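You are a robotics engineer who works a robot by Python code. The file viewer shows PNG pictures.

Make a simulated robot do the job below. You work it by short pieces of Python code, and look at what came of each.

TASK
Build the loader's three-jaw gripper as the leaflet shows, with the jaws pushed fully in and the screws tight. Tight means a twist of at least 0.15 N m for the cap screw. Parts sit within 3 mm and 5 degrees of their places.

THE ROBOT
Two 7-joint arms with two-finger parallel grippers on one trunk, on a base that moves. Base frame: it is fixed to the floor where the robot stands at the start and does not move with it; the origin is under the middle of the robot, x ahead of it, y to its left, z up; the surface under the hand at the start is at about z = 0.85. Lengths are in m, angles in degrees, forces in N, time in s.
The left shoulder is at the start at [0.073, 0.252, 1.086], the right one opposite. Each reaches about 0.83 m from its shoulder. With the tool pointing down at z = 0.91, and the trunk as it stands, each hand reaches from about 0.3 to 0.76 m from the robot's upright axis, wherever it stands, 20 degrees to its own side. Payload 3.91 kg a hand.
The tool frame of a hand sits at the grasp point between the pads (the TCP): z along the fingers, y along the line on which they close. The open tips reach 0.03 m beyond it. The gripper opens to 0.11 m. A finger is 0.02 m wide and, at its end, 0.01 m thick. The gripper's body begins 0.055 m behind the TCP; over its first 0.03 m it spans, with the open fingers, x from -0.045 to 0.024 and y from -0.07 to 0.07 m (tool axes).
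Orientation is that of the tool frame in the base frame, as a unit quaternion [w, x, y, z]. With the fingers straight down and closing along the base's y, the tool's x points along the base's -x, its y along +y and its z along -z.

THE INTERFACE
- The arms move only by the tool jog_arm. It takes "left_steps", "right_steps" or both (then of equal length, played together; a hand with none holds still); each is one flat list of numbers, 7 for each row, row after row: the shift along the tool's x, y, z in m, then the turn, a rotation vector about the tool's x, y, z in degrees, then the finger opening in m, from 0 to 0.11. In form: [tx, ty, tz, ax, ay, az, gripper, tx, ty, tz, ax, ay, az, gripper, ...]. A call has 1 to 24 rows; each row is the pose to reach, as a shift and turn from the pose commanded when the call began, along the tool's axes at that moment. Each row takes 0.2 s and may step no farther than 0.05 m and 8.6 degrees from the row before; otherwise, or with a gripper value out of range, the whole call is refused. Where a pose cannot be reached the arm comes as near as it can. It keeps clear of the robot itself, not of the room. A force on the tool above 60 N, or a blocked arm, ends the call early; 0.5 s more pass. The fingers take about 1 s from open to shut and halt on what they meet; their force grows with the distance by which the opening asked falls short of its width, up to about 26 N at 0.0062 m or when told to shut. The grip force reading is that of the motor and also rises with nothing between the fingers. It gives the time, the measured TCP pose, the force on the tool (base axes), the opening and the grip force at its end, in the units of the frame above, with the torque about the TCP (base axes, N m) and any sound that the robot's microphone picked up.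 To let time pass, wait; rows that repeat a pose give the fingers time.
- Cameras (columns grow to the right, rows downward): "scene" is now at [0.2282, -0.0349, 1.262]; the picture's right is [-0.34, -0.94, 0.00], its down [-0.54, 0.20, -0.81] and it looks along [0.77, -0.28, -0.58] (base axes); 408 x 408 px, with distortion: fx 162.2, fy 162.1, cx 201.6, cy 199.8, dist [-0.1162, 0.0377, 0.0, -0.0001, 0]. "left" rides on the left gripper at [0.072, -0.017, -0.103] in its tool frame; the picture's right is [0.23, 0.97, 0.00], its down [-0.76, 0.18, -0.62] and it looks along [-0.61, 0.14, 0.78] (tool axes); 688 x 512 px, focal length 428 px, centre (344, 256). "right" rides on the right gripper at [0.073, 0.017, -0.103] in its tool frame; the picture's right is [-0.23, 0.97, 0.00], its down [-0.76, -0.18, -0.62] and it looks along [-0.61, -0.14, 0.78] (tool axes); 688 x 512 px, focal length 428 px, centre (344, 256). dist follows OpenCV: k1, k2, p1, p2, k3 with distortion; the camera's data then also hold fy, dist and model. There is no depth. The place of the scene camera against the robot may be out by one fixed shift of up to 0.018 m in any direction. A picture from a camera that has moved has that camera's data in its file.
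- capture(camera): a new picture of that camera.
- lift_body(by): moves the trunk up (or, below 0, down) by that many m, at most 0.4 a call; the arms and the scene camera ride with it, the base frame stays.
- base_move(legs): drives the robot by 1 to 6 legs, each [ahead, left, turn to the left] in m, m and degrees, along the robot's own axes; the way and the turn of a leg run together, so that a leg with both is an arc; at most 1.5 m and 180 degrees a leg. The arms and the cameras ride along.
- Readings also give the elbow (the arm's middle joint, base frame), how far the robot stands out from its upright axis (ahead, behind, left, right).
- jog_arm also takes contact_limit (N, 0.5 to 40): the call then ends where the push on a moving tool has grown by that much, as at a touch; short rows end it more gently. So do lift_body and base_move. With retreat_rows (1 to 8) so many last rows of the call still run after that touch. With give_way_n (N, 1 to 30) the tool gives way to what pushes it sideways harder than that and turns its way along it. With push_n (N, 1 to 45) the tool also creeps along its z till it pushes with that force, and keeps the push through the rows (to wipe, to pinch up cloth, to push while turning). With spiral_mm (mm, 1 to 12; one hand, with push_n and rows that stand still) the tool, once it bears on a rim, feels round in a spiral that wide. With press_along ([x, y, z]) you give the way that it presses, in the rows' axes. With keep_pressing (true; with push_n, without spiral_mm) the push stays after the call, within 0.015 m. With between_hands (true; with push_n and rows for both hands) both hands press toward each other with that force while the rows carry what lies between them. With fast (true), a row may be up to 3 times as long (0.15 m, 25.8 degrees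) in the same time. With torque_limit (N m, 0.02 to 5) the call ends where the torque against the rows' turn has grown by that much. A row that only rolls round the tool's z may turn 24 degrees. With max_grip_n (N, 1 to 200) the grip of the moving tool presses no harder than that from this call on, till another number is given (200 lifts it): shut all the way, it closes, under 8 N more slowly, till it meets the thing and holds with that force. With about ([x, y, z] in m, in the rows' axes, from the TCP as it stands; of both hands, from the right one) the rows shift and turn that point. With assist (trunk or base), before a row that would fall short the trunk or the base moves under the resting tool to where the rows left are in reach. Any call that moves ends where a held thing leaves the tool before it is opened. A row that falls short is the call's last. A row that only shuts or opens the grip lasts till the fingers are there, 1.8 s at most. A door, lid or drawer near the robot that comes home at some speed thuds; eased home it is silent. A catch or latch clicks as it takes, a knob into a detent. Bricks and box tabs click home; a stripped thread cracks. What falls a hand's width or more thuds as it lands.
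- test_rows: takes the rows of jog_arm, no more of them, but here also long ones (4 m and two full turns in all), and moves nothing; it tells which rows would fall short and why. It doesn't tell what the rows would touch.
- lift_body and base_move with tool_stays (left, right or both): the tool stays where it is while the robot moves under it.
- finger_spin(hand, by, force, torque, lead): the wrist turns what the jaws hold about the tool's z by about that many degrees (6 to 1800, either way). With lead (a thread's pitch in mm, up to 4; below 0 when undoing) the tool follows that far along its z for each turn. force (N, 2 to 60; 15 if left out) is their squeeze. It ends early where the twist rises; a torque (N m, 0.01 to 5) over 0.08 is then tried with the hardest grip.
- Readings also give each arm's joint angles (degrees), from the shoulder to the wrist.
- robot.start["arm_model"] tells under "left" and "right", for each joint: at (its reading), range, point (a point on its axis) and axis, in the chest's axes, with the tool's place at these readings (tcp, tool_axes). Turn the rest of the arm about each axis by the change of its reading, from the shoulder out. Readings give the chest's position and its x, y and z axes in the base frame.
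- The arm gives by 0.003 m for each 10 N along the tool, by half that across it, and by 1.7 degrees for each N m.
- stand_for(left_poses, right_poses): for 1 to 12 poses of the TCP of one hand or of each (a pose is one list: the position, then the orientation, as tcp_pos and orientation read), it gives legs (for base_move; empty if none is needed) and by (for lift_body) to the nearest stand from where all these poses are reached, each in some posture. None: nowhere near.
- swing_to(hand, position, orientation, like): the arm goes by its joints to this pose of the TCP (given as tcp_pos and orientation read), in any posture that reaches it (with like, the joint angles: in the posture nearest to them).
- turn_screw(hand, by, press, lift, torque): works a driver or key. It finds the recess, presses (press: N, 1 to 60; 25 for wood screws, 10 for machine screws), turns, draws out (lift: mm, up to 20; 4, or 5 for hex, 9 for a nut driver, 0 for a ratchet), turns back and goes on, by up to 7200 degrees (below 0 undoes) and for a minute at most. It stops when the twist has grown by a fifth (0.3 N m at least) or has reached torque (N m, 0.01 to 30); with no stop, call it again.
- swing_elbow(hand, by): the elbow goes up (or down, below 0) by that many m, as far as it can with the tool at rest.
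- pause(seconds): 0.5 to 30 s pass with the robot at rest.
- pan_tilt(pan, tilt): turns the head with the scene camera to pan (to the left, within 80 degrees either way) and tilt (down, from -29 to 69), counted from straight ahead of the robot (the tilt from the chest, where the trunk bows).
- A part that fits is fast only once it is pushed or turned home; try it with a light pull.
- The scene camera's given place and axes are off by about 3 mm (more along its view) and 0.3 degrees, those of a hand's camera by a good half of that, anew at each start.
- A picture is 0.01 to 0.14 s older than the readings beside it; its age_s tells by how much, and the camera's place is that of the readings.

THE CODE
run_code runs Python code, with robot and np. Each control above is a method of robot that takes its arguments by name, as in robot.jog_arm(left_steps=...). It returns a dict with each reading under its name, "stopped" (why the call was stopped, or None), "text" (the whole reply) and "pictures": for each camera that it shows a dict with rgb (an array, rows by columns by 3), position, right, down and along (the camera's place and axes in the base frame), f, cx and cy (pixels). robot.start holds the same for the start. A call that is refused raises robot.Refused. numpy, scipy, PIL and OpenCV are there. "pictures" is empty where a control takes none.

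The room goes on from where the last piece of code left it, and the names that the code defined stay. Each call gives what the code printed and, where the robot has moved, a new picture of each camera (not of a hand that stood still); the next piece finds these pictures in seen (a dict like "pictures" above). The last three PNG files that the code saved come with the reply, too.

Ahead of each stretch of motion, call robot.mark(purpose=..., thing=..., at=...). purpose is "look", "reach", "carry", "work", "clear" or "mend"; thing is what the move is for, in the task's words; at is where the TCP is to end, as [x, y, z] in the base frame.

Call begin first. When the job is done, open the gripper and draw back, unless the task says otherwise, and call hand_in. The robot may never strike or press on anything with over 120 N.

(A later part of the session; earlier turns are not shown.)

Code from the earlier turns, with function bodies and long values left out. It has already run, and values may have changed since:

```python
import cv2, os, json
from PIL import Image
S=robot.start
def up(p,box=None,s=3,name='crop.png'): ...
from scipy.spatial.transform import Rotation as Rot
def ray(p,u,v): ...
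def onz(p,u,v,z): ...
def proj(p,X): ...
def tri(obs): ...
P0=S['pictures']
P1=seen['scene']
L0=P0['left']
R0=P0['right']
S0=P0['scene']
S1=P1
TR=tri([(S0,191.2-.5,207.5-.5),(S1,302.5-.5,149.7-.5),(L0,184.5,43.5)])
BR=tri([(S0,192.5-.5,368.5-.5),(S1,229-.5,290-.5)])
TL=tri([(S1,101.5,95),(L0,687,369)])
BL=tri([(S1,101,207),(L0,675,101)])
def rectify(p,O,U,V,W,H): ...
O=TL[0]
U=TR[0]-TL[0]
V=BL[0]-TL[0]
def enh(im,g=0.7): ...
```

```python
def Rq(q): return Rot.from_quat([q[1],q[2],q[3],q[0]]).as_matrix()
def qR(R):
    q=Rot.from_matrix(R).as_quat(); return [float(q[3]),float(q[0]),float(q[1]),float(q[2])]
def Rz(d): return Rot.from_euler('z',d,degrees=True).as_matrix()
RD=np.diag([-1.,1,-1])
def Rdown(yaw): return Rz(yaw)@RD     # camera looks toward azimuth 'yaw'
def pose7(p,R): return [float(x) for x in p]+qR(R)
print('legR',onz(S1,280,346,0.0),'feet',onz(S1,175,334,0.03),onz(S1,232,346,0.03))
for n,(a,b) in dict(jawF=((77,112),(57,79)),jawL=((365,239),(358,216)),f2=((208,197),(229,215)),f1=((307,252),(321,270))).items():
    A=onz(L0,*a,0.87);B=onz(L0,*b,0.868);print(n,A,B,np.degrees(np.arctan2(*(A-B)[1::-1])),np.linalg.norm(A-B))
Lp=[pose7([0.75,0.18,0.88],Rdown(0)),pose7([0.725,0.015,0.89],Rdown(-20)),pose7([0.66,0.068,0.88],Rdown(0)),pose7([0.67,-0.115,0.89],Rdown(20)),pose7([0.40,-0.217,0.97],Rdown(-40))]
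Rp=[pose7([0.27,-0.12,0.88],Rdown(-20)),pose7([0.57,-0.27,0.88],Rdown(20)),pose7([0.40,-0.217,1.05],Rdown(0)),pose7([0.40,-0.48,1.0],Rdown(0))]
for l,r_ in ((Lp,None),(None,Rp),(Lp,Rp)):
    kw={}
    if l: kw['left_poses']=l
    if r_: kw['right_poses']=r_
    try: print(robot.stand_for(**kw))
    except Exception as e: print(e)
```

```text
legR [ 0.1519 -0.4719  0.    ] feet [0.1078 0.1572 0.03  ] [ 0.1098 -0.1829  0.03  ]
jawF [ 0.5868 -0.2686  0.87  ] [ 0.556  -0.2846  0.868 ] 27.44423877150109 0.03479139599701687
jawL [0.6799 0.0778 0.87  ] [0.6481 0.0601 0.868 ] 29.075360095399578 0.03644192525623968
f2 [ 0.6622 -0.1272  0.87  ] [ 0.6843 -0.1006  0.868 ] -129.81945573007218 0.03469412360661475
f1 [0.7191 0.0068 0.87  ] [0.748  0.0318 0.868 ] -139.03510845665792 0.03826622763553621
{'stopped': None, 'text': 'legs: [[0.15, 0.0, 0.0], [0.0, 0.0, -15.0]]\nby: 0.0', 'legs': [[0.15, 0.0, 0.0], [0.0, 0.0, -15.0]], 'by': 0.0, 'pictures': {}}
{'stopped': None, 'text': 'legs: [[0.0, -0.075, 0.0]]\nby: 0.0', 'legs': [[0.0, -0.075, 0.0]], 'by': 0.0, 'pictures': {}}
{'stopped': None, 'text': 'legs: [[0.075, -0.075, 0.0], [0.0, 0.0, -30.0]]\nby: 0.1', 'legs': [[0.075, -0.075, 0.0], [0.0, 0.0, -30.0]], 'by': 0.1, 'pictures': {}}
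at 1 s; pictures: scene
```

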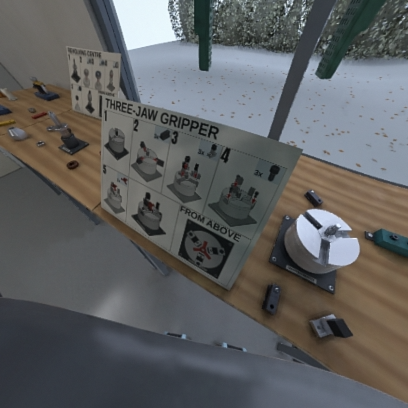

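```python
robot.mark(purpose='reach',thing='jaws',at=list(S['right_tcp_pos']))
r=robot.lift_body(by=0.16,tool_stays='both')
print(r['text'])
```

```text
t: 4.4
left_tcp_pos: [0.4317, -0.0088, 1.2228]
left_orientation: [-0.002, 0.0, 1.0, 0.0]
left_wrist_force: [-0.2, 0.6, -0.2]
left_wrist_torque: [0.0, -0.01, 0.01]
left_finger_gap: 0.1102
left_finger_force: 0.1
left_joint angles: [118.9, 9.3, -89.5, 82.4, 109.3, -96.2, 74.2]
left_elbow: [0.3245, 0.2749, 1.3663]
right_tcp_pos: [0.278, -0.3775, 1.1646]
right_orientation: [-0.001, 0.0, 1.0, 0.0]
right_wrist_force: [0.0, -0.2, 0.1]
right_wrist_torque: [0.03, -0.01, 0.02]
right_finger_gap: 0.1099
right_finger_force: 0.0
right_joint angles: [13.1, 114.8, 4.2, 132.5, 114.3, -79.8, 40.2]
right_elbow: [0.0299, -0.554, 1.399]
trunk travel left (down, up): [-0.51, 0.004]
robot x, y, heading: [0.0003, 0.0027, 0.1]
stands out: [0.478, 0.28, 0.336, 0.634]
chest position: [-0.0094, -0.0001, 1.2561]
chest axes: [[0.9881, 0.0, -0.1535], [0.0, 1.0, 0.0], [0.1535, 0.0, 0.9881]]
head pan, tilt: [10.0, 52.2]
at 4 s; pictures: scene
```

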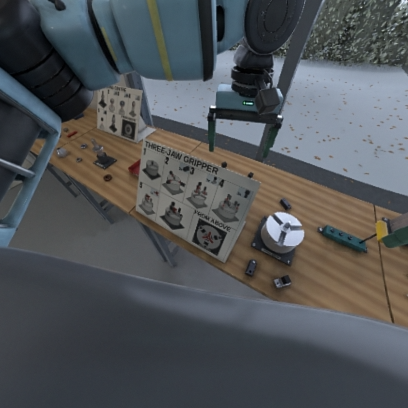

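```python
ST=dict(r); S2=seen['scene']
AM=S['arm_model']
def fk(h,q,chest=None):
    m=AM[h];R=np.eye(3);t=np.zeros(3);pts=[];axs=[]
    for i in range(7):
        p=np.array(m['point'][i]);a=np.array(m['axis'][i]);a=a/np.linalg.norm(a)
        pts.append(R@p+t);axs.append(R@a)
        Ri=Rot.from_rotvec(a*np.radians(q[i]-m['at'][i])).as_matrix()
        t=R@(p-Ri@p)+t;R=R@Ri
    P=R@np.array(m['tcp'])+t;Rt=R@np.array(m['tool_axes']).T
    if chest is None: chest=(np.array(ST['chest position']),np.array(ST['chest axes']).T)
    c,C=chest
    return C@P+c,C@Rt,np.array(pts)@C.T+c,np.array(axs)@C.T
for h in ('left','right'):
    P,R_,pts,_=fk(h,ST[h+'_joint angles']);print(P,ST[h+'_tcp_pos'],pts[3],ST[h+'_elbow']);print(R_)
def ik(h,P,R,q0,chest=None,it=100,w_null=0.0):
    q=np.array(q0,float);rg=np.array(AM[h]['range'])
    for k in range(it):
        p,Rt,pts,ax=fk(h,q,chest)
        e=np.r_[P-p,0.3*Rot.from_matrix(R@Rt.T).as_rotvec()]
        if np.linalg.norm(e)<2e-4: break
        J=np.vstack([np.cross(ax,p-pts).T,0.3*ax.T])
        free=np.ones(7)
        for _ in range(3):
            Jf=J*free
            dq=np.degrees(Jf.T@np.linalg.solve(Jf@Jf.T+1e-4*np.eye(6),e))
            bad=((q>=rg[:,1]-1.01)&(dq>0))|((q<=rg[:,0]+1.01)&(dq<0))
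            if not bad.any():break
            free[bad]=0
        dq*=min(1,15/max(1e-9,abs(dq).max()))
        q=np.clip(q+dq,rg[:,0]+1,rg[:,1]-1)
    return q,np.linalg.norm(e),pts
LO,LU,LV=TL[0],TR[0]-TL[0],BL[0]-TL[0]
def dleaf(X):
    X=np.atleast_2d(X)-LO
    a=np.clip(X@LU/(LU@LU),0,1);b=np.clip(X@LV/(LV@LV),0,1)
    return np.linalg.norm(X-a[:,None]*LU-b[:,None]*LV,axis=1)
def armclear(pts):
    s=np.linspace(0,1,15)[:,None]
    return min(dleaf(pts[1]+s*(pts[3]-pts[1])).min(),dleaf(pts[3]+s*(pts[5]-pts[3])).min())
def chest_at(x,y,hd):
    return Rz(hd)@np.array(ST['chest position'])+[x,y,0],Rz(hd)@np.array(ST['chest axes']).T
W=dict(star=[0.755,0.183,1.07],f1=[0.733,0.019,1.08],jawL=[0.66,0.067,1.07],f2=[0.673,-0.114,1.08],body=[0.40,-0.217,1.15],jawF=[0.57,-0.277,1.07],jawN=[0.27,-0.12,1.07],fN=[0.235,-0.217,1.08],key=[0.40,-0.52,1.15])
for st in [(0,0,0),(0.1,-0.04,-21),(0.12,-0.04,-21),(0.12,0,-21),(0.11,-0.04,-30),(0.13,0.03,-30)]:
    c,C=chest_at(*st);sl=c+C@[0.02,0.252,0];sr=c+C@[0.02,-0.252,0]
    print(st,'a=%.3f'%(st[0]*.932-st[1]*.362),{k:(round(np.linalg.norm(sl-v),2),round(np.linalg.norm(sr-v),2)) for k,v in W.items()})
```

```text
[ 0.433  -0.0092  1.2205] [0.4317, -0.0088, 1.2228] [0.3233 0.2761 1.3676] [0.3245, 0.2749, 1.3663]
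[[-0.9999  0.0008 -0.0014]
 [ 0.0007  1.     -0.0002]
 [ 0.0014 -0.0002 -0.9999]]
[ 0.2791 -0.3774  1.1636] [0.278, -0.3775, 1.1646] [ 0.0297 -0.5533  1.3964] [0.0299, -0.554, 1.399]
[[-0.9999 -0.001  -0.0025]
 [-0.001   1.      0.0001]
 [ 0.0025  0.0001 -0.9999]]
(0, 0, 0) a=0.000 {'star': (np.float64(0.77), np.float64(0.88)), 'f1': (np.float64(0.78), np.float64(0.79)), 'jawL': (np.float64(0.7), np.float64(0.75)), 'f2': (np.float64(0.78), np.float64(0.7)), 'body': (np.float64(0.62), np.float64(0.4)), 'jawF': (np.float64(0.79), np.float64(0.59)), 'jawN': (np.float64(0.49), np.float64(0.34)), 'fN': (np.float64(0.55), np.float64(0.29)), 'key': (np.float64(0.87), np.float64(0.48))}
(0.1, -0.04, -21) a=0.108 {'star': (np.float64(0.58), np.float64(0.89)), 'f1': (np.float64(0.59), np.float64(0.79)), 'jawL': (np.float64(0.51), np.float64(0.75)), 'f2': (np.float64(0.59), np.float64(0.7)), 'body': (np.float64(0.47), np.float64(0.4)), 'jawF': (np.float64(0.62), np.float64(0.58)), 'jawN': (np.float64(0.37), np.float64(0.35)), 'fN': (np.float64(0.44), np.float64(0.28)), 'key': (np.float64(0.75), np.float64(0.46))}
(0.12, -0.04, -21) a=0.126 {'star': (np.float64(0.57), np.float64(0.87)), 'f1': (np.float64(0.57), np.float64(0.77)), 'jawL': (np.float64(0.49), np.float64(0.73)), 'f2': (np.float64(0.57), np.float64(0.68)), 'body': (np.float64(0.46), np.float64(0.38)), 'jawF': (np.float64(0.61), np.float64(0.56)), 'jawN': (np.float64(0.36), np.float64(0.33)), 'fN': (np.float64(0.44), np.float64(0.27)), 'key': (np.float64(0.74), np.float64(0.45))}
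(0.12, 0, -21) a=0.112 {'star': (np.float64(0.57), np.float64(0.85)), 'f1': (np.float64(0.58), np.float64(0.76)), 'jawL': (np.float64(0.5), np.float64(0.72)), 'f2': (np.float64(0.6), np.float64(0.67)), 'body': (np.float64(0.49), np.float64(0.38)), 'jawF': (np.float64(0.64), np.float64(0.56)), 'jawN': (np.float64(0.4), np.float64(0.32)), 'fN': (np.float64(0.48), np.float64(0.26)), 'key': (np.float64(0.78), np.float64(0.47))}
(0.11, -0.04, -30) a=0.117 {'star': (np.float64(0.54), np.float64(0.9)), 'f1': (np.float64(0.54), np.float64(0.81)), 'jawL': (np.float64(0.47), np.float64(0.77)), 'f2': (np.float64(0.54), np.float64(0.72)), 'body': (np.float64(0.43), np.float64(0.42)), 'jawF': (np.float64(0.58), np.float64(0.61)), 'jawN': (np.float64(0.35), np.float64(0.36)), 'fN': (np.float64(0.43), np.float64(0.3)), 'key': (np.float64(0.72), np.float64(0.49))}
(0.13, 0.03, -30) a=0.110 {'star': (np.float64(0.53), np.float64(0.85)), 'f1': (np.float64(0.55), np.float64(0.77)), 'jawL': (np.float64(0.47), np.float64(0.72)), 'f2': (np.float64(0.57), np.float64(0.69)), 'body': (np.float64(0.49), np.float64(0.4)), 'jawF': (np.float64(0.63), np.float64(0.59)), 'jawN': (np.float64(0.41), np.float64(0.32)), 'fN': (np.float64(0.49), np.float64(0.28)), 'key': (np.float64(0.78), np.float64(0.52))}
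at 4 s; pictures: none, as the robot has not moved
```

```python
def draw(p,segs,box=None,s=4,name='a.png',g=0.7,pts=None):
    im=enh(p['rgb'],g) if g else p['rgb']
    if box is None: box=(0,0,im.shape[1],im.shape[0])
    box=[int(v) for v in box]
    im=cv2.resize(im[box[1]:box[3],box[0]:box[2]],None,fx=s,fy=s,interpolation=cv2.INTER_CUBIC).copy()
    def px(X): 
        uv=proj(p,X);return (uv-[box[0],box[1]]+0.5)*s-0.5
    for sg in segs or []:
        col=(255,255,0)
        if isinstance(sg,tuple): sg,col=sg
        uv=px(np.array(sg))
        cv2.polylines(im,[np.round(uv*16).astype(np.int32)],False,col,1,cv2.LINE_AA,4)
    for X in pts or []:
        uv=px(X);cv2.drawMarker(im,tuple(int(round(v)) for v in uv),(0,255,0),cv2.MARKER_CROSS,12,1)
    Image.fromarray(im).save(name)
def toolpose(h,st=None):
    st=st or ST
    return np.array(st[h+'_tcp_pos']),Rq(st[h+'_orientation'])
P,R_=toolpose('left')
def rect(x0,x1,y0,y1,z): return np.array([[x0,y0,z],[x1,y0,z],[x1,y1,z],[x0,y1,z],[x0,y0,z]])
segs=[rect(-.045,.024,-.07,.07,z)@R_.T+P for z in(-.055,-.085)]+[rect(-.01,.01,.055,.065,.03)@R_.T+P,rect(-.01,.01,-.055,-.065,.03)@R_.T+P]
draw(S2,segs,(180,0,320,180),6,'a.png',pts=[P])
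draw(S2,[],(230,170,408,310),6,'b.png')
print({a:b for a,b in S2.items() if a!='rgb'})
```

```text
{'position': array([0.1041, 0.015 , 1.4155]), 'right': array([ 0.1745, -0.9847,  0.    ]), 'down': array([-0.7783, -0.1379, -0.6126]), 'along': array([ 0.6032,  0.1069, -0.7904]), 'f': 162.2, 'cx': 201.6, 'cy': 199.8, 'fy': 162.1, 'dist': array([-0.1162,  0.0377,  0.    , -0.0001,  0.    ]), 'model': 'radial', 'age_s': 0.023}
at 4 s; pictures: a.png, b.png
```

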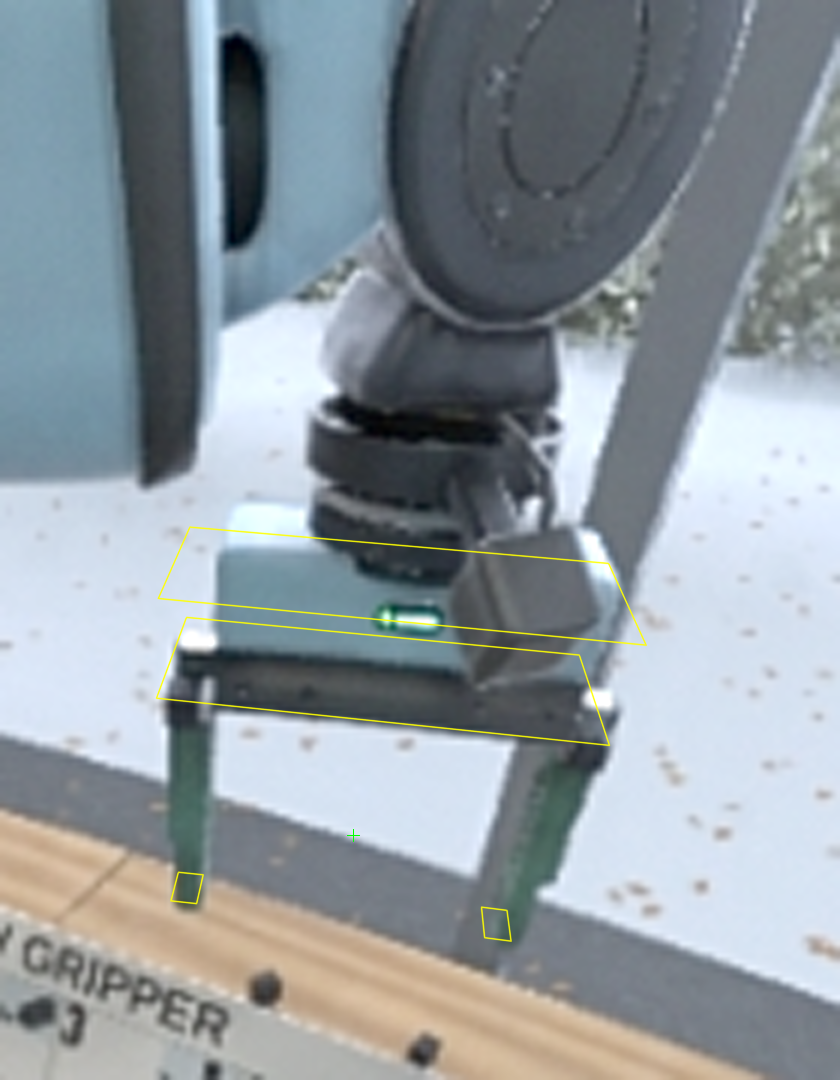

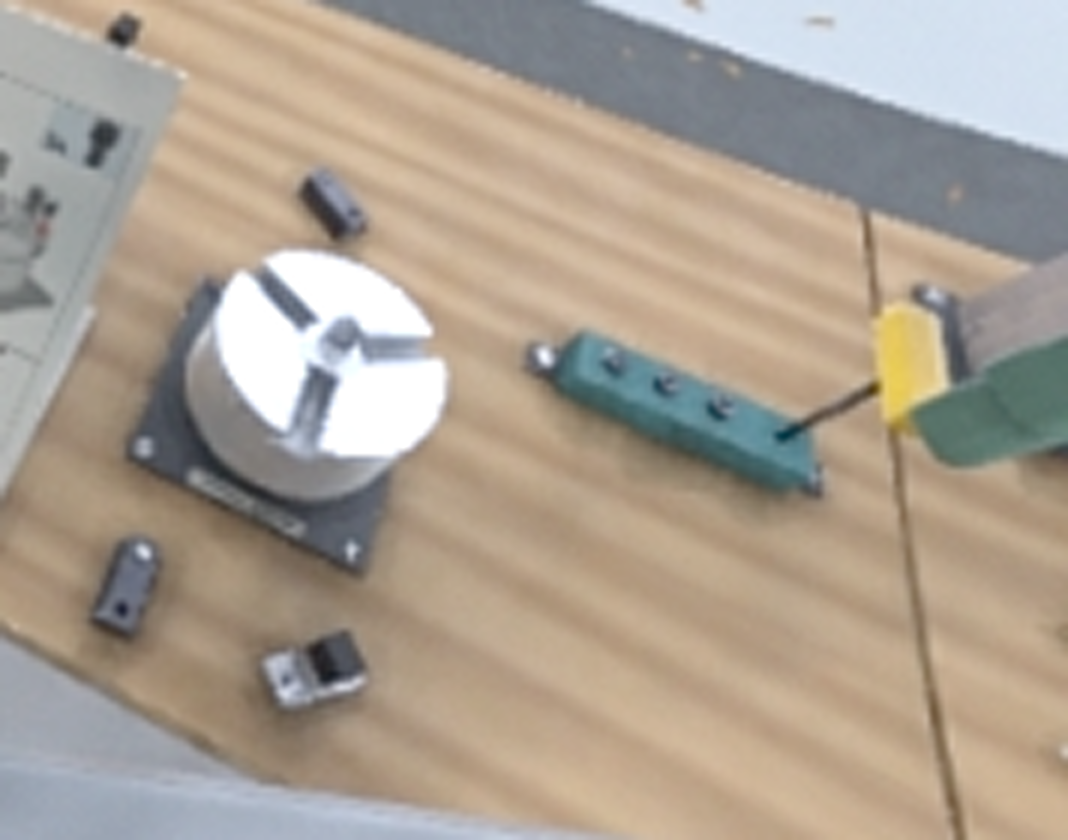

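```python
from scipy.spatial.transform import Slerp
from scipy.interpolate import PchipInterpolator
print('jawN pin',tri([(S0,234.9,335.3),(S1,276.6,288.8),(S2,253.3,261.4)]))
print('jawN hole',tri([(S0,238.0,358.2),(S1,271.4,306.1),(S2,249.8,271)]))
print('ps NR',tri([(S0,277.1,302.1),(S1,330.6,287.3),(S2,288.2,261.2)]))
print('ps NL',tri([(S0,221.3,302.7),(S1,273.5,258.3),(S2,253.4,244)]))
CMD={h:toolpose(h) for h in('left','right')}
GRIP={'left':0.11,'right':0.11}
LOG=[]
def upd(r):
    for k,v in r.items():
        if k not in('pictures',): ST[k]=v
def brief(r,h):
    P,R_=toolpose(h,r)
    yaw=np.degrees(np.arctan2(-R_[1,0],-R_[0,0]));tilt=np.degrees(np.arccos(min(1,-R_[2,2])))
    std=('t:','left_','right_','trunk travel','robot x','stands out','chest ','head pan')
    ex=[l for l in r['text'].split('\n') if not l.startswith(std)]
    print(f"t={r['t']} {h} P={P} yaw={yaw:.1f} tilt={tilt:.1f} F={r[h+'_wrist_force']} T={r[h+'_wrist_torque']} gap={r[h+'_finger_gap']} gf={r[h+'_finger_force']} q={r[h+'_joint angles']} elb={r[h+'_elbow']} stopped={r['stopped']}",ex)
def rows_from(h,poses,base=None):
    P0_,R0_=base or CMD[h];out=[]
    for P,R_,g in poses:
        out+=list(R0_.T@(np.array(P)-P0_))+list(np.degrees(Rot.from_matrix(R0_.T@R_).as_rotvec()))+[g]
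    return [float(x) for x in out]
def path(h,wps,g=None,v=0.04,w=7.5,nmin=2,start=None,ease=True):
    """wps: list of (P,R); smooth path through them, with eased ends"""
    P0_,R0_=start or CMD[h]
    Ps=np.array([P0_]+[np.array(a[0],float) for a in wps]);Rs=Rot.from_matrix(np.array([R0_]+[a[1] for a in wps]))
    d=np.maximum(np.linalg.norm(np.diff(Ps,axis=0),axis=1)/v,np.degrees((Rs[1:]*Rs[:-1].inv()).magnitude())/w)+1e-6
    s=np.r_[0,np.cumsum(d)]
    fP=PchipInterpolator(s,Ps) if len(s)>2 else (lambda x: np.array([np.interp(x,s,Ps[:,i]) for i in range(3)]).T)
    fR=Slerp(s,Rs)
    g0=GRIP[h];g=g0 if g is None else g
    n=max(nmin,int(np.ceil(s[-1]))+(1 if ease and s[-1]>1 else 0))
    while True:
        st=np.ones(n)
        if ease and n>=3: st[0]=0.6;st[-1]=0.4
        u=np.clip(np.cumsum(st)/st.sum()*s[-1],0,s[-1])
        PP=fP(u);RR=fR(u)
        dp=np.linalg.norm(np.diff(np.vstack([P0_,PP]),axis=0),axis=1).max()
        RA=Rot.concatenate([Rs[0:1],RR]);dr=np.degrees((RA[1:]*RA[:-1].inv()).magnitude()).max()
        if dp<0.049 and dr<8.4:break
        n+=1
    gs=g0+(g-g0)*np.clip(np.arange(1,n+1)/max(1,0.7*n),0,1)
    return [(PP[i],RR[i].as_matrix(),float(gs[i])) for i in range(n)]
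def test(h,poses):
    idx=np.unique(np.round(np.linspace(0,len(poses)-1,min(24,len(poses)))).astype(int))
    r=robot.test_rows(**{h+'_steps':rows_from(h,[poses[i] for i in idx])});print('test:',r['text'])
def play(h,poses,quiet=False,**kw):
    k=int(np.ceil(len(poses)/24));m=int(np.ceil(len(poses)/k))
    for i in range(0,len(poses),m):
        ch=poses[i:i+m]
        r=robot.jog_arm(**{h+'_steps':rows_from(h,ch)},**kw);upd(r);LOG.append(r)
        GRIP[h]=ch[-1][2]
        P,R_=toolpose(h,r)
        if r['stopped'] or np.linalg.norm(P-ch[-1][0])>0.008 or 'push_n' in kw or 'give_way_n' in kw:
            CMD[h]=(P,R_);brief(r,h);print('  (cmd reset to measured; aim was',ch[-1][0],')');return r
        CMD[h]=(np.array(ch[-1][0]),ch[-1][1])
    if not quiet: brief(r,h)
    return r
pa=path('right',[([0.272,-0.2,1.06],Rdown(-14)),([0.268,-0.122,0.97],Rdown(-21))],g=0.04)
print(len(pa));test('right',pa+[([0.268,-0.122,0.885],Rdown(-21),0.04)])
```

```text
jawN pin (array([ 0.2863, -0.1225,  0.8889]), [array([-0.3, -0.8]), array([0.3, 0.8]), array([-0.2, -0. ])])
jawN hole (array([ 0.2555, -0.1129,  0.8829]), [array([-0.2, -0.8]), array([0.3, 0.6]), array([-0.2, -0. ])])
ps NR (array([ 0.3092, -0.2466,  0.8717]), [array([-0.4, -0.7]), array([0.5, 0.4]), array([-0.3,  0.2])])
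ps NL (array([ 0.3555, -0.1278,  0.8699]), [array([-0.3, -0.5]), array([0.3, 0.4]), array([-0.2,  0.1])])
10
test: right hand would fall short: row 9, 10, 11 (row 9: joint 1, 2 at its end (1 is at the shoulder); short by 0.012 m and 1.0 degrees; another posture of the arm reaches the last pose; with assist the robot looks for a place from which the rows are in reach)
at 4 s; pictures: scene
```

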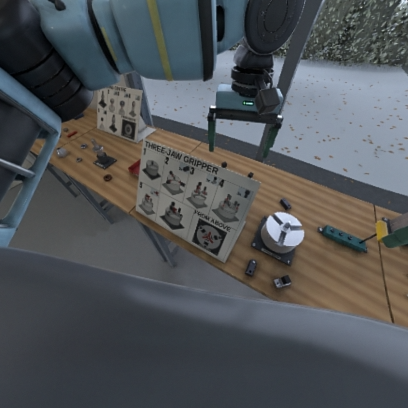

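```python
def iks(h,P,R_,chest=None,n=40,seed=0):
    rng=np.random.default_rng(seed);rg=np.array(AM[h]['range']);out=[]
    for i in range(n):
        q,e,pts=ik(h,np.array(P),R_,rg[:,0]+(0.1+0.8*rng.random(7))*(rg[:,1]-rg[:,0]),chest,it=50)
        if e<5e-4: out.append((q,pts))
    return out
def margin(h,q):
    rg=np.array(AM[h]['range']);return np.min(np.minimum(q-rg[:,0],rg[:,1]-q))
import time
t0=time.time()
for n,P,yaw in [('now',ST['right_tcp_pos'],0),('jawN',[0.272,-0.124,0.89],-21),('slotR',[0.41,-0.29,0.95],99),('jawF',[0.57,-0.277,0.89],27)]:
    print(n)
    for q,pts in sorted(iks('right',P,Rdown(yaw),n=25),key=lambda a:a[1][3][2]):
        if margin('right',q)>5: print('  ',np.round(q),pts[3],round(margin('right',q)))
print(time.time()-t0)
```

```text
now
   [  72.   84.  -40.  133.  104. -109.   50.] [ 0.0715 -0.5805  1.248 ] 6
   [ -47.   94.   76.  133.  -74.  103. -131.] [ 0.0595 -0.5817  1.2778] 11
   [ 135.   86. -106.  133.  -74.  103. -131.] [ 0.0592 -0.5816  1.2784] 11
   [ -30.   95.   58.  133.  106. -101.   48.] [ 0.0568 -0.5814  1.2856] 11
   [ 13. 134.  -6. 133. 125. -62.  29.] [ 0.0229 -0.4927  1.4845] 11
jawN
   [  58.   37.  -82.  127. -126.   95.  -73.] [ 0.2262 -0.4291  1.0695] 17
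   [  58.   37.  -82.  127. -126.   95.  -73.] [ 0.2266 -0.4292  1.07  ] 17
   [  98.   29. -125.  127.   66.  -63.  126.] [ 0.3139 -0.39    1.2307] 17
slotR
   [  44.   45.  -38.  110.   58. -107.  -56.] [ 0.1741 -0.4743  1.0647] 8
   [  48.   48.  -44.  110.   62. -103.  -54.] [ 0.1784 -0.4863  1.084 ] 12
   [ 80.  57. -86. 110.  76. -82. -46.] [ 0.2053 -0.5158  1.189 ] 33
   [-61. 133.  42. 110.  93. -55. -43.] [ 0.2447 -0.4816  1.3166] 5
   [-54. 140.  30. 110. -80.  45. 136.] [ 0.2573 -0.454   1.3524] 7
jawF
   [  54.    8.  -10.   59.   13. -103.  -23.] [ 0.2644 -0.293   1.0399] 12
   [ 63.  24. -48.  59.  50. -92.  -5.] [ 0.2756 -0.3695  1.0872] 23
   [ 85.  31. -97.  59.  87. -72.   3.] [ 0.3024 -0.3959  1.1779] 43
   [  86.   30. -100.   59.   89.  -70.    3.] [ 0.3041 -0.395   1.1831] 45
   [ 103.   22. -139.   59.  122.  -53.   -3.] [ 0.3267 -0.3595  1.251 ] 8
1.7860021591186523
at 4 s; pictures: none, as the robot has not moved
```

```python
q0=np.array(ST['right_joint angles'])
for Pt,yaw in [([0.275,-0.14,1.0],-19),([0.275,-0.2,1.05],-15)]:
  for like in ([80,45,-95,127,70,-80,100],):
    q,e,pts=ik('right',np.array(Pt),Rdown(yaw),like);print(Pt,np.round(q),e,pts[3],armclear(pts))
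    for s in np.linspace(0,1,7):
        P,R_,pts,_=fk('right',q0+s*(q-q0));print('   ',P,R_[:,2],pts[3],round(armclear(pts),3),dleaf(P))
```

```text
[0.275, -0.14, 1.0] [ 86.  41. -91. 136.  77. -91. 114.] 8.590508343444585e-07 [ 0.2741 -0.4485  1.194 ] 0.17562857243105762
    [ 0.2791 -0.3774  1.1636] [-0.0025  0.0001 -0.9999] [ 0.0297 -0.5533  1.3964] 0.405 [0.3274]
    [ 0.2729 -0.3823  1.1189] [-0.0098  0.1209 -0.9925] [ 0.0198 -0.5783  1.3249] 0.402 [0.3299]
    [ 0.2754 -0.3521  1.0741] [-0.0373  0.2231 -0.974 ] [ 0.0397 -0.5849  1.2549] 0.369 [0.2984]
    [ 0.2817 -0.2974  1.0405] [-0.0784  0.2746 -0.9583] [ 0.0854 -0.5733  1.1997] 0.311 [0.2438]
    [ 0.2845 -0.2335  1.0204] [-0.11    0.2535 -0.961 ] [ 0.1478 -0.5448  1.1689] 0.245 [0.1832]
    [ 0.2806 -0.1768  1.009 ] [-0.0953  0.1563 -0.983 ] [ 0.2148 -0.5021  1.1674] 0.192 [0.1346]
    [ 0.275 -0.14   1.   ] [ 0.      0.     -0.9999] [ 0.2741 -0.4485  1.194 ] 0.176 [0.1075]
[0.275, -0.2, 1.05] [ 93.  54. -87. 141.  87. -92. 102.] 7.579840407422572e-06 [ 0.2279 -0.5049  1.2331] 0.22630068734956255
    [ 0.2791 -0.3774  1.1636] [-0.0025  0.0001 -0.9999] [ 0.0297 -0.5533  1.3964] 0.405 [0.3274]
    [ 0.2686 -0.3824  1.1312] [-0.0029  0.1024 -0.9947] [ 0.0145 -0.5754  1.3372] 0.408 [0.3328]
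    [ 0.2671 -0.3596  1.0986] [-0.0181  0.193  -0.9809] [ 0.0264 -0.5848  1.2786] 0.386 [0.3103]
    [ 0.2713 -0.3181  1.0742] [-0.0453  0.243  -0.9689] [ 0.0623 -0.5815  1.232 ] 0.345 [0.2692]
    [ 0.2751 -0.2698  1.06  ] [-0.069   0.2308 -0.9705] [ 0.1148 -0.566   1.2064] 0.295 [0.2233]
    [ 0.2755 -0.227   1.0533] [-0.0627  0.1476 -0.987 ] [ 0.1737 -0.5399  1.2067] 0.252 [0.1856]
    [ 0.275 -0.2    1.05 ] [ 0.      0.     -0.9999] [ 0.2279 -0.5049  1.2331] 0.226 [0.1635]
at 4 s; pictures: none, as the robot has not moved
```

```python
robot.mark(purpose='reach',thing='jaw (near one)',at=[0.272,-0.124,0.89])
def swing(h,P,R_,like):
    r=robot.swing_to(hand=h,position=[float(x) for x in P],orientation=qR(R_),like=[float(x) for x in like]);upd(r);LOG.append(r)
    CMD[h]=(np.array(P,float),R_) if np.linalg.norm(np.array(r[h+'_tcp_pos'])-P)<0.004 else toolpose(h,r)
    brief(r,h);return r
r=swing('right',np.array([0.272,-0.145,0.99]),Rdown(-19),[84,41,-91,135,77,-91,114])
```

```text
t=8.1 right P=[ 0.2716 -0.1463  0.9888] yaw=-18.8 tilt=0.3 F=[-0.1, 0.4, 0.2] T=[0.0, 0.0, -0.01] gap=0.1099 gf=0.1 q=[81.4, 42.4, -89.4, 136.1, 73.9, -91.4, 112.3] elb=[0.2625, -0.4524, 1.1785] stopped=None []
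at 8 s; pictures: scene, right
```

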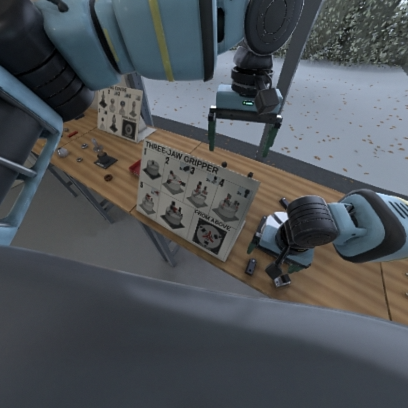

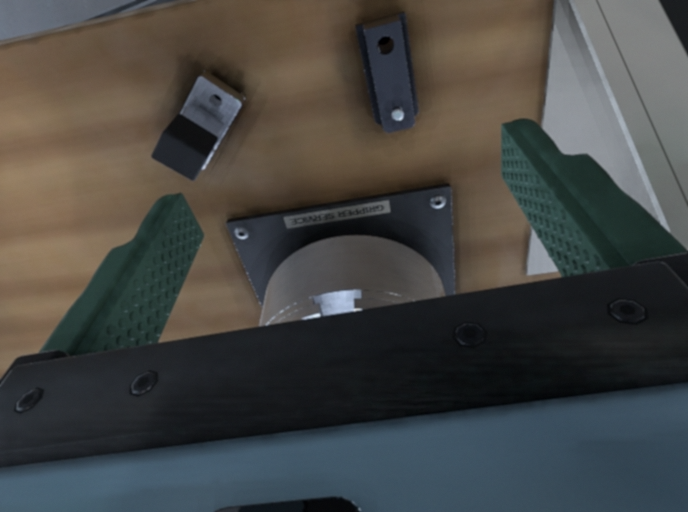

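```python
R1=seen['right'];S3=seen['scene']
def grid(p,box,s,name,g=0.6,step=10,segs=None,pts=None):
    box=[int(v) for v in box];box[0]=max(0,box[0]);box[1]=max(0,box[1])
    im=p['rgb'][box[1]:box[3],box[0]:box[2]]
    if g: im=enh(im,g)
    im=cv2.resize(im,None,fx=s,fy=s,interpolation=cv2.INTER_CUBIC).copy()
    for u in range((box[0]//step+1)*step,box[2],step):
        x=int((u-box[0]+0.5)*s);cv2.line(im,(x,0),(x,8),(255,255,0),1);cv2.putText(im,str(u),(x-12,20),0,0.38,(255,255,0),1,cv2.LINE_AA)
    for v in range((box[1]//step+1)*step,box[3],step):
        y=int((v-box[1]+0.5)*s);cv2.line(im,(0,y),(8,y),(255,255,0),1);cv2.putText(im,str(v),(10,y+4),0,0.38,(255,255,0),1,cv2.LINE_AA)
    def px(X): return (proj(p,X)-[box[0],box[1]]+0.5)*s-0.5
    for sg in segs or []:
        col=(255,255,0)
        if isinstance(sg,tuple): sg,col=sg
        cv2.polylines(im,[np.round(px(np.array(sg))*16).astype(np.int32)],False,col,1,cv2.LINE_AA,4)
    for X in pts or []:
        cv2.drawMarker(im,tuple(int(round(v)) for v in px(X)),(0,255,0),cv2.MARKER_CROSS,12,1)
    Image.fromarray(im).save(name)
grid(R1,(330,0,450,145),7,'a.png')
grid(R1,(140,55,270,190),7,'b.png')
grid(R1,(220,170,470,335),5,'c.png')
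```

```text
at 8 s; pictures: a.png, b.png, c.png
```

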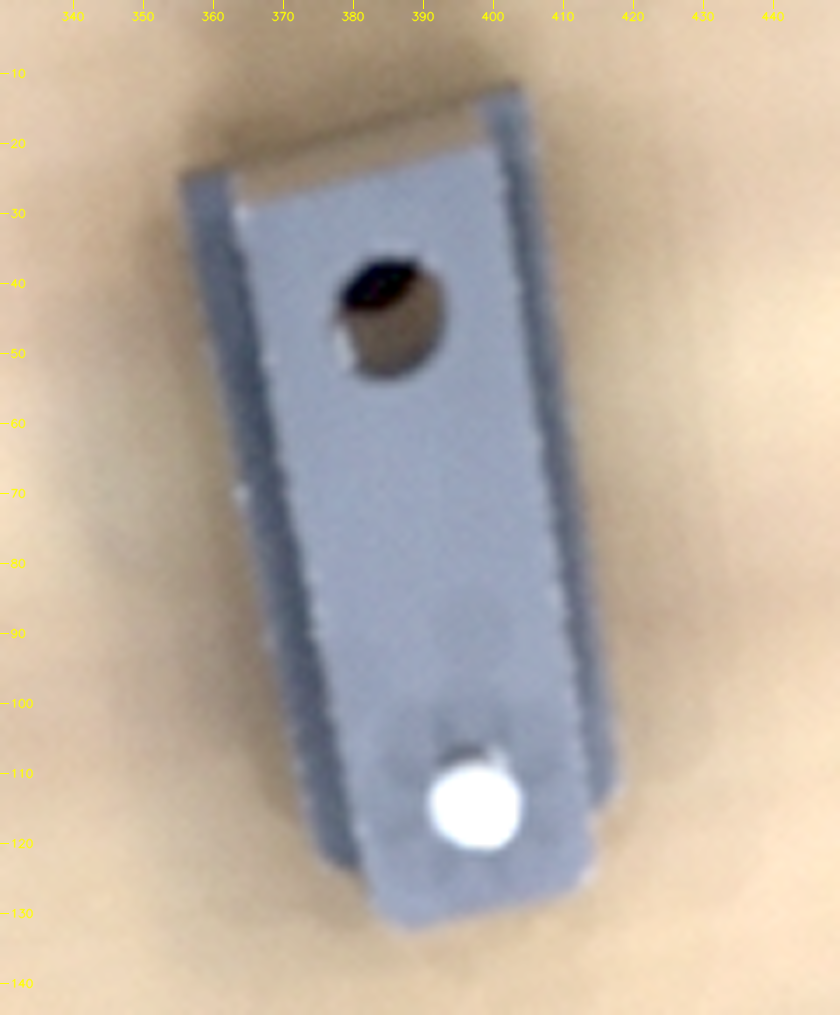

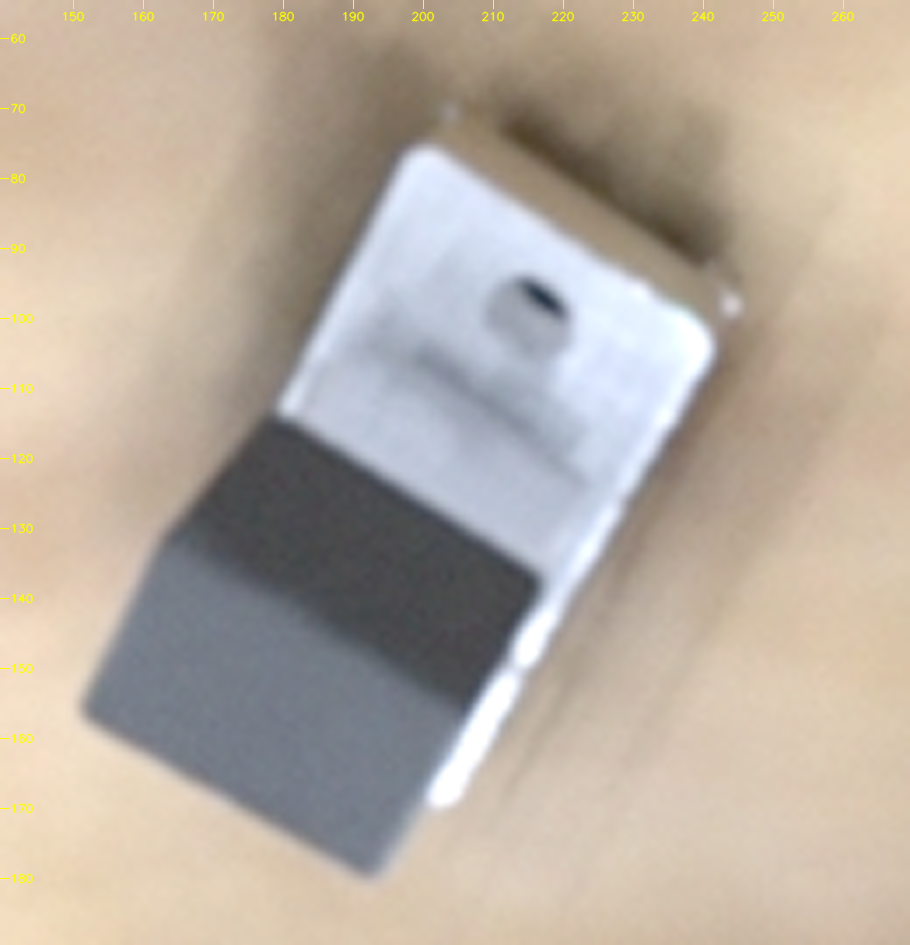

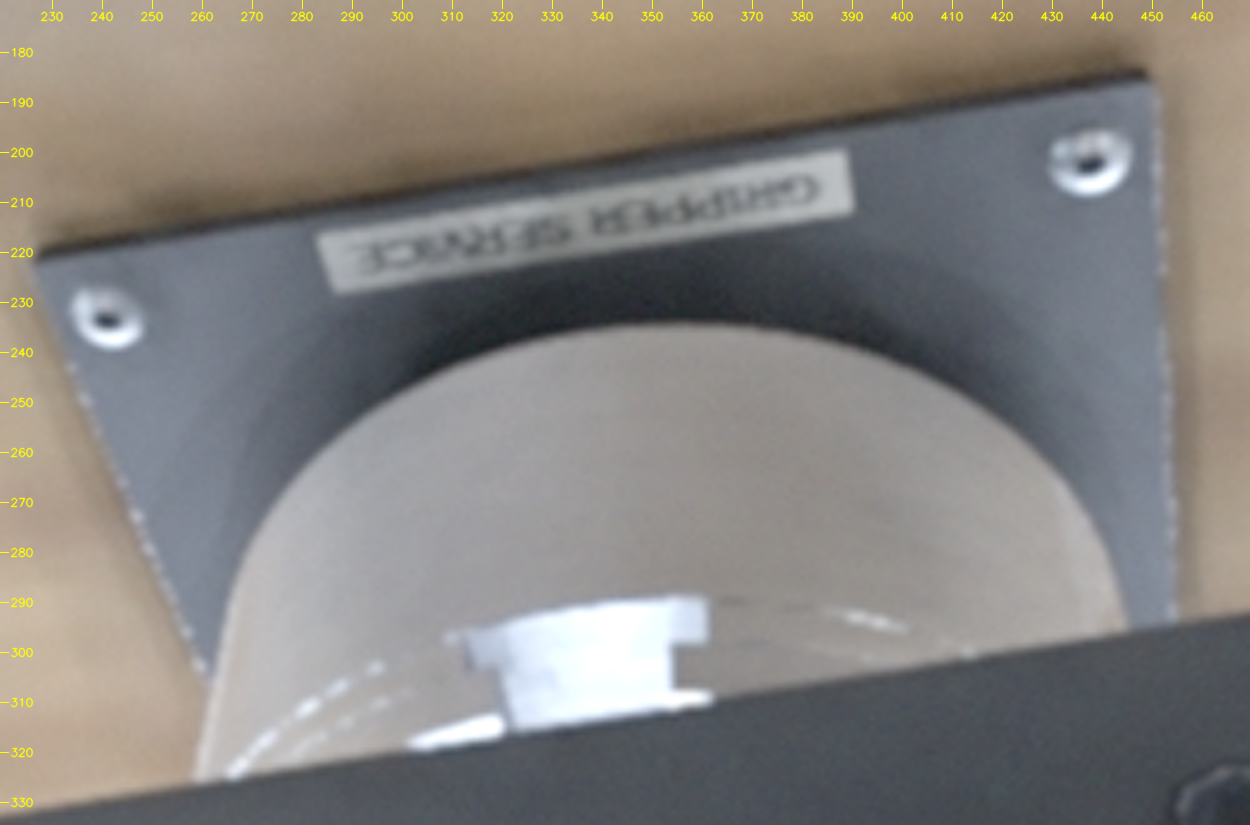

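```python
print('NR',tri([(R0,490.3,34.6),(R1,241,233.5)]))
print('NL',tri([(R0,631.3,57.6),(R1,437.5,201.8)]))
grid(R0,(430,10,660,225),5,'a.png')
print('slot top L',tri([(R0,592.7,74.8),(R1,320.3,312.6)]))
print('slot top R',tri([(R0,615,78),(R1,354,307.8)]))
P,R_=toolpose('right')
segs=[rect(-.01,.01,.055,.065,.03)@R_.T+P,rect(-.01,.01,-.055,-.065,.03)@R_.T+P]
grid(R1,(480,100,600,220),8,'b.png',segs=segs)
grid(R1,(110,175,230,295),8,'c.png',segs=segs)
print(R_.T@(R1['position']-P),R_.T@R1['along'],R_.T@R1['right'])
P,R_=toolpose('right',S);print(R_.T@(R0['position']-P),R_.T@R0['along'],R_.T@R0['right'])
```

```text
NR (array([ 0.3163, -0.2539,  0.8551]), [array([0.1, 0.4]), array([-0.3, -0.3])])
NL (array([ 0.3648, -0.1299,  0.8543]), [array([0.1, 0.3]), array([-0.3, -0.3])])
slot top L (array([ 0.3401, -0.201 ,  0.9368]), [array([0.4, 0.9]), array([-1. , -0.9])])
slot top R (array([ 0.3464, -0.1844,  0.9366]), [array([0.5, 1. ]), array([-1.1, -1. ])])
[ 0.0722  0.0193 -0.1045] [-0.6085 -0.141   0.7809] [-0.2277  0.9737 -0.0016]
[ 0.0716  0.0171 -0.1042] [-0.6073 -0.143   0.7816] [-0.228   0.9736  0.0009]
at 8 s; pictures: a.png, b.png, c.png
```

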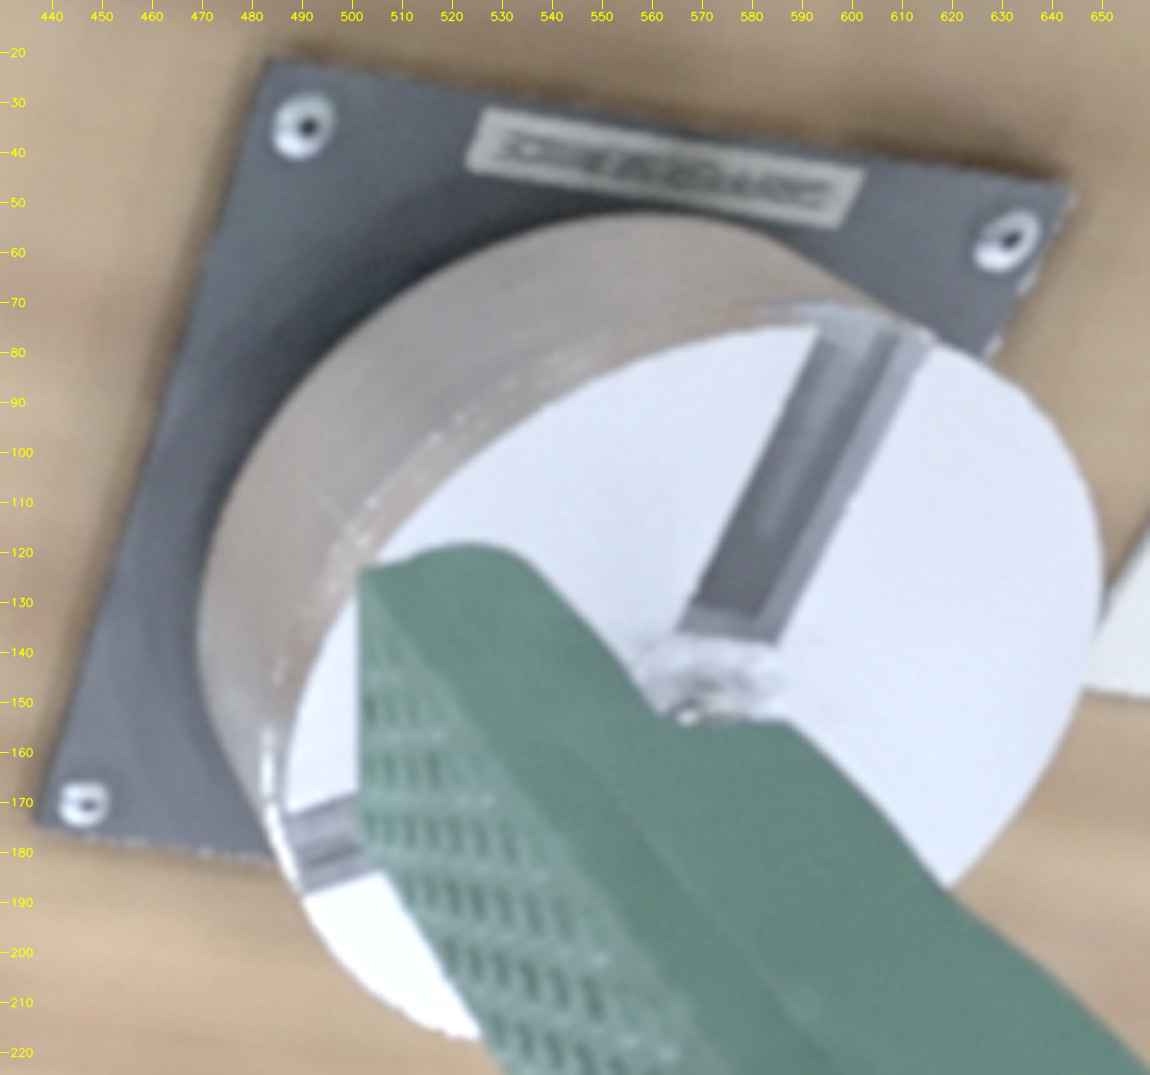

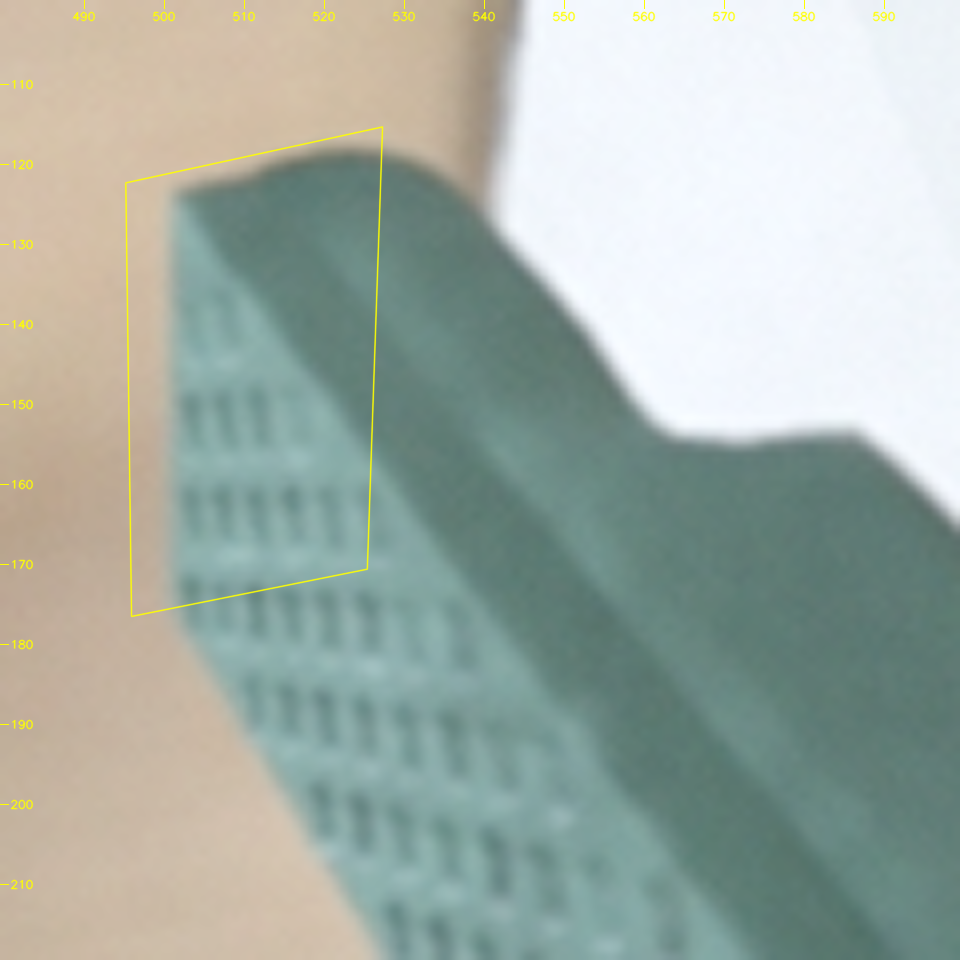

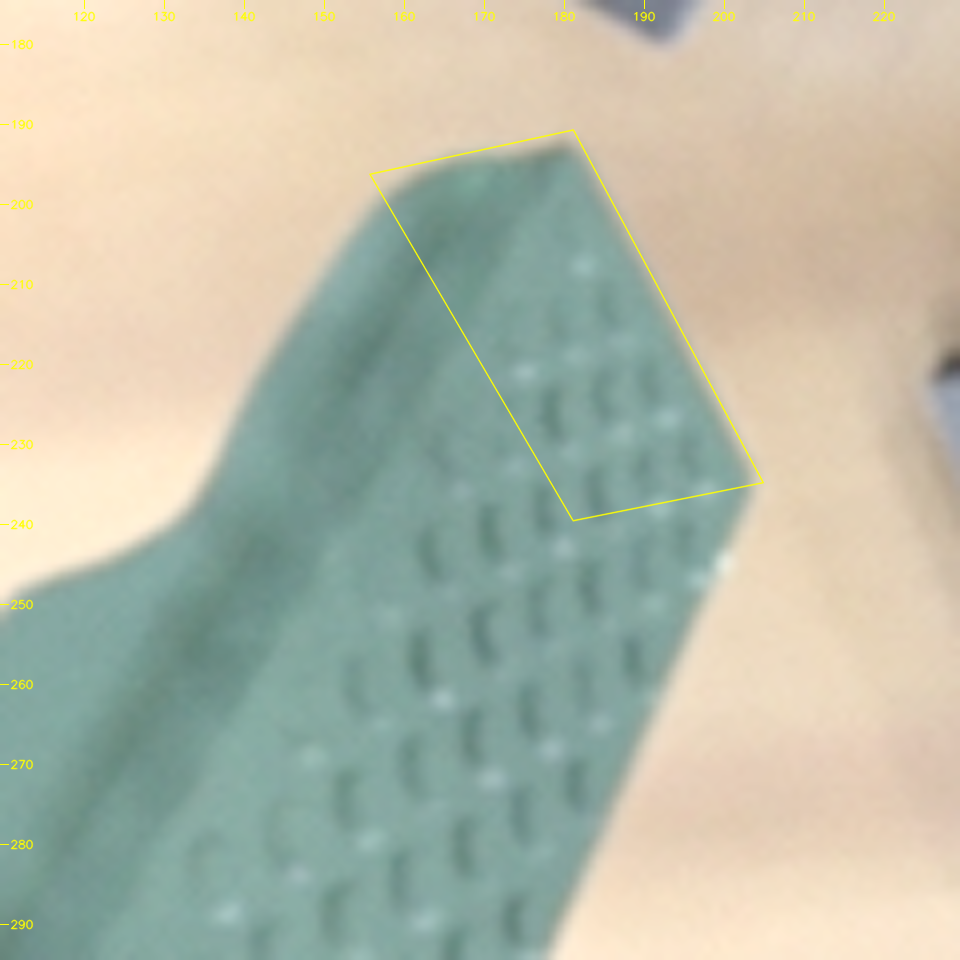

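```python
P,R_=CMD['right'];print('rel to cmd',R_.T@(R1['position']-P),R_.T@R1['along'],R_.T@R1['right'],R_.T@R1['down'])
c=robot.capture(camera='right');p=c['pictures']['right'];print(c['text']);print(p['position'],R1['position'],p['along'],R1['along'])
print(np.abs(p['rgb'].astype(float)-R1['rgb']).mean())
c=robot.capture(camera='left');p=c['pictures']['left'];L1=p
P,R_=toolpose('left');print('left',R_.T@(p['position']-P),R_.T@p['along'],R_.T@p['right'])
P,R_=toolpose('left',S);print('left0',R_.T@(L0['position']-P),R_.T@L0['along'],R_.T@L0['right'])
print(p['position'],L0['position'])
for z in (0.868,0.870,0.872):
    c_=[onz(R1,*uv,z) for uv in [(363.3,29.8),(400.5,20.4),(380.6,124),(413.8,116),(385.5,45),(398,130)]]
    print(z,np.linalg.norm(c_[0]-c_[1]),np.linalg.norm(c_[2]-c_[3]),np.linalg.norm((c_[0]+c_[1])/2-c_[5]),c_[4],np.degrees(np.arctan2(*((c_[2]+c_[3]-c_[0]-c_[1])[1::-1]))))
for z in (0.853,0.855):
    c_=[onz(R1,*uv,z) for uv in [(355,24.7),(404.5,12.5),(374.5,120),(418,110)]]
    print(z,np.linalg.norm(c_[0]-c_[1]),np.linalg.norm(c_[2]-c_[3]),(c_[0]+c_[1])/2,np.degrees(np.arctan2(*((c_[2]+c_[3]-c_[0]-c_[1])[1::-1]))))
```

```text
rel to cmd [ 0.0718  0.0175 -0.1036] [-0.6057 -0.1374  0.7837] [-0.2236  0.9747 -0.0019] [-0.7636 -0.1764 -0.621 ]
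taken
[ 0.2098 -0.1051  1.0936] [ 0.2098 -0.1051  1.0936] [ 0.528  -0.3271 -0.7837] [ 0.528  -0.3271 -0.7837]
1.054805785186531
left [ 0.0727 -0.0171 -0.1033] [-0.6081  0.1425  0.781 ] [ 0.2282  0.9736 -0.    ]
left0 [ 0.0734 -0.0166 -0.1045] [-0.609   0.1421  0.7804] [0.2285 0.9735 0.0012]
[ 0.3596 -0.0255  1.3271] [ 0.3589 -0.0259  1.3274]
0.868 0.01776954705589285 0.01805591140632839 0.0524678795661121 [ 0.2618 -0.1133  0.868 ] -18.668152577790927
0.87 0.017612015610361867 0.017895841269747473 0.052002738789816705 [ 0.2614 -0.1133  0.87  ] -18.668152577790917
0.872 0.017454484164830912 0.017735771133166548 0.051537598013521424 [ 0.2609 -0.1132  0.872 ] -18.668152577790934
0.853 0.02499264923651298 0.0250014518132848 [ 0.2531 -0.1106  0.853 ] -18.141109989703526
0.855 0.024784896541280122 0.024793625946175235 [ 0.2528 -0.1106  0.855 ] -18.141109989703516
at 8 s; pictures: none, as the robot has not moved
```

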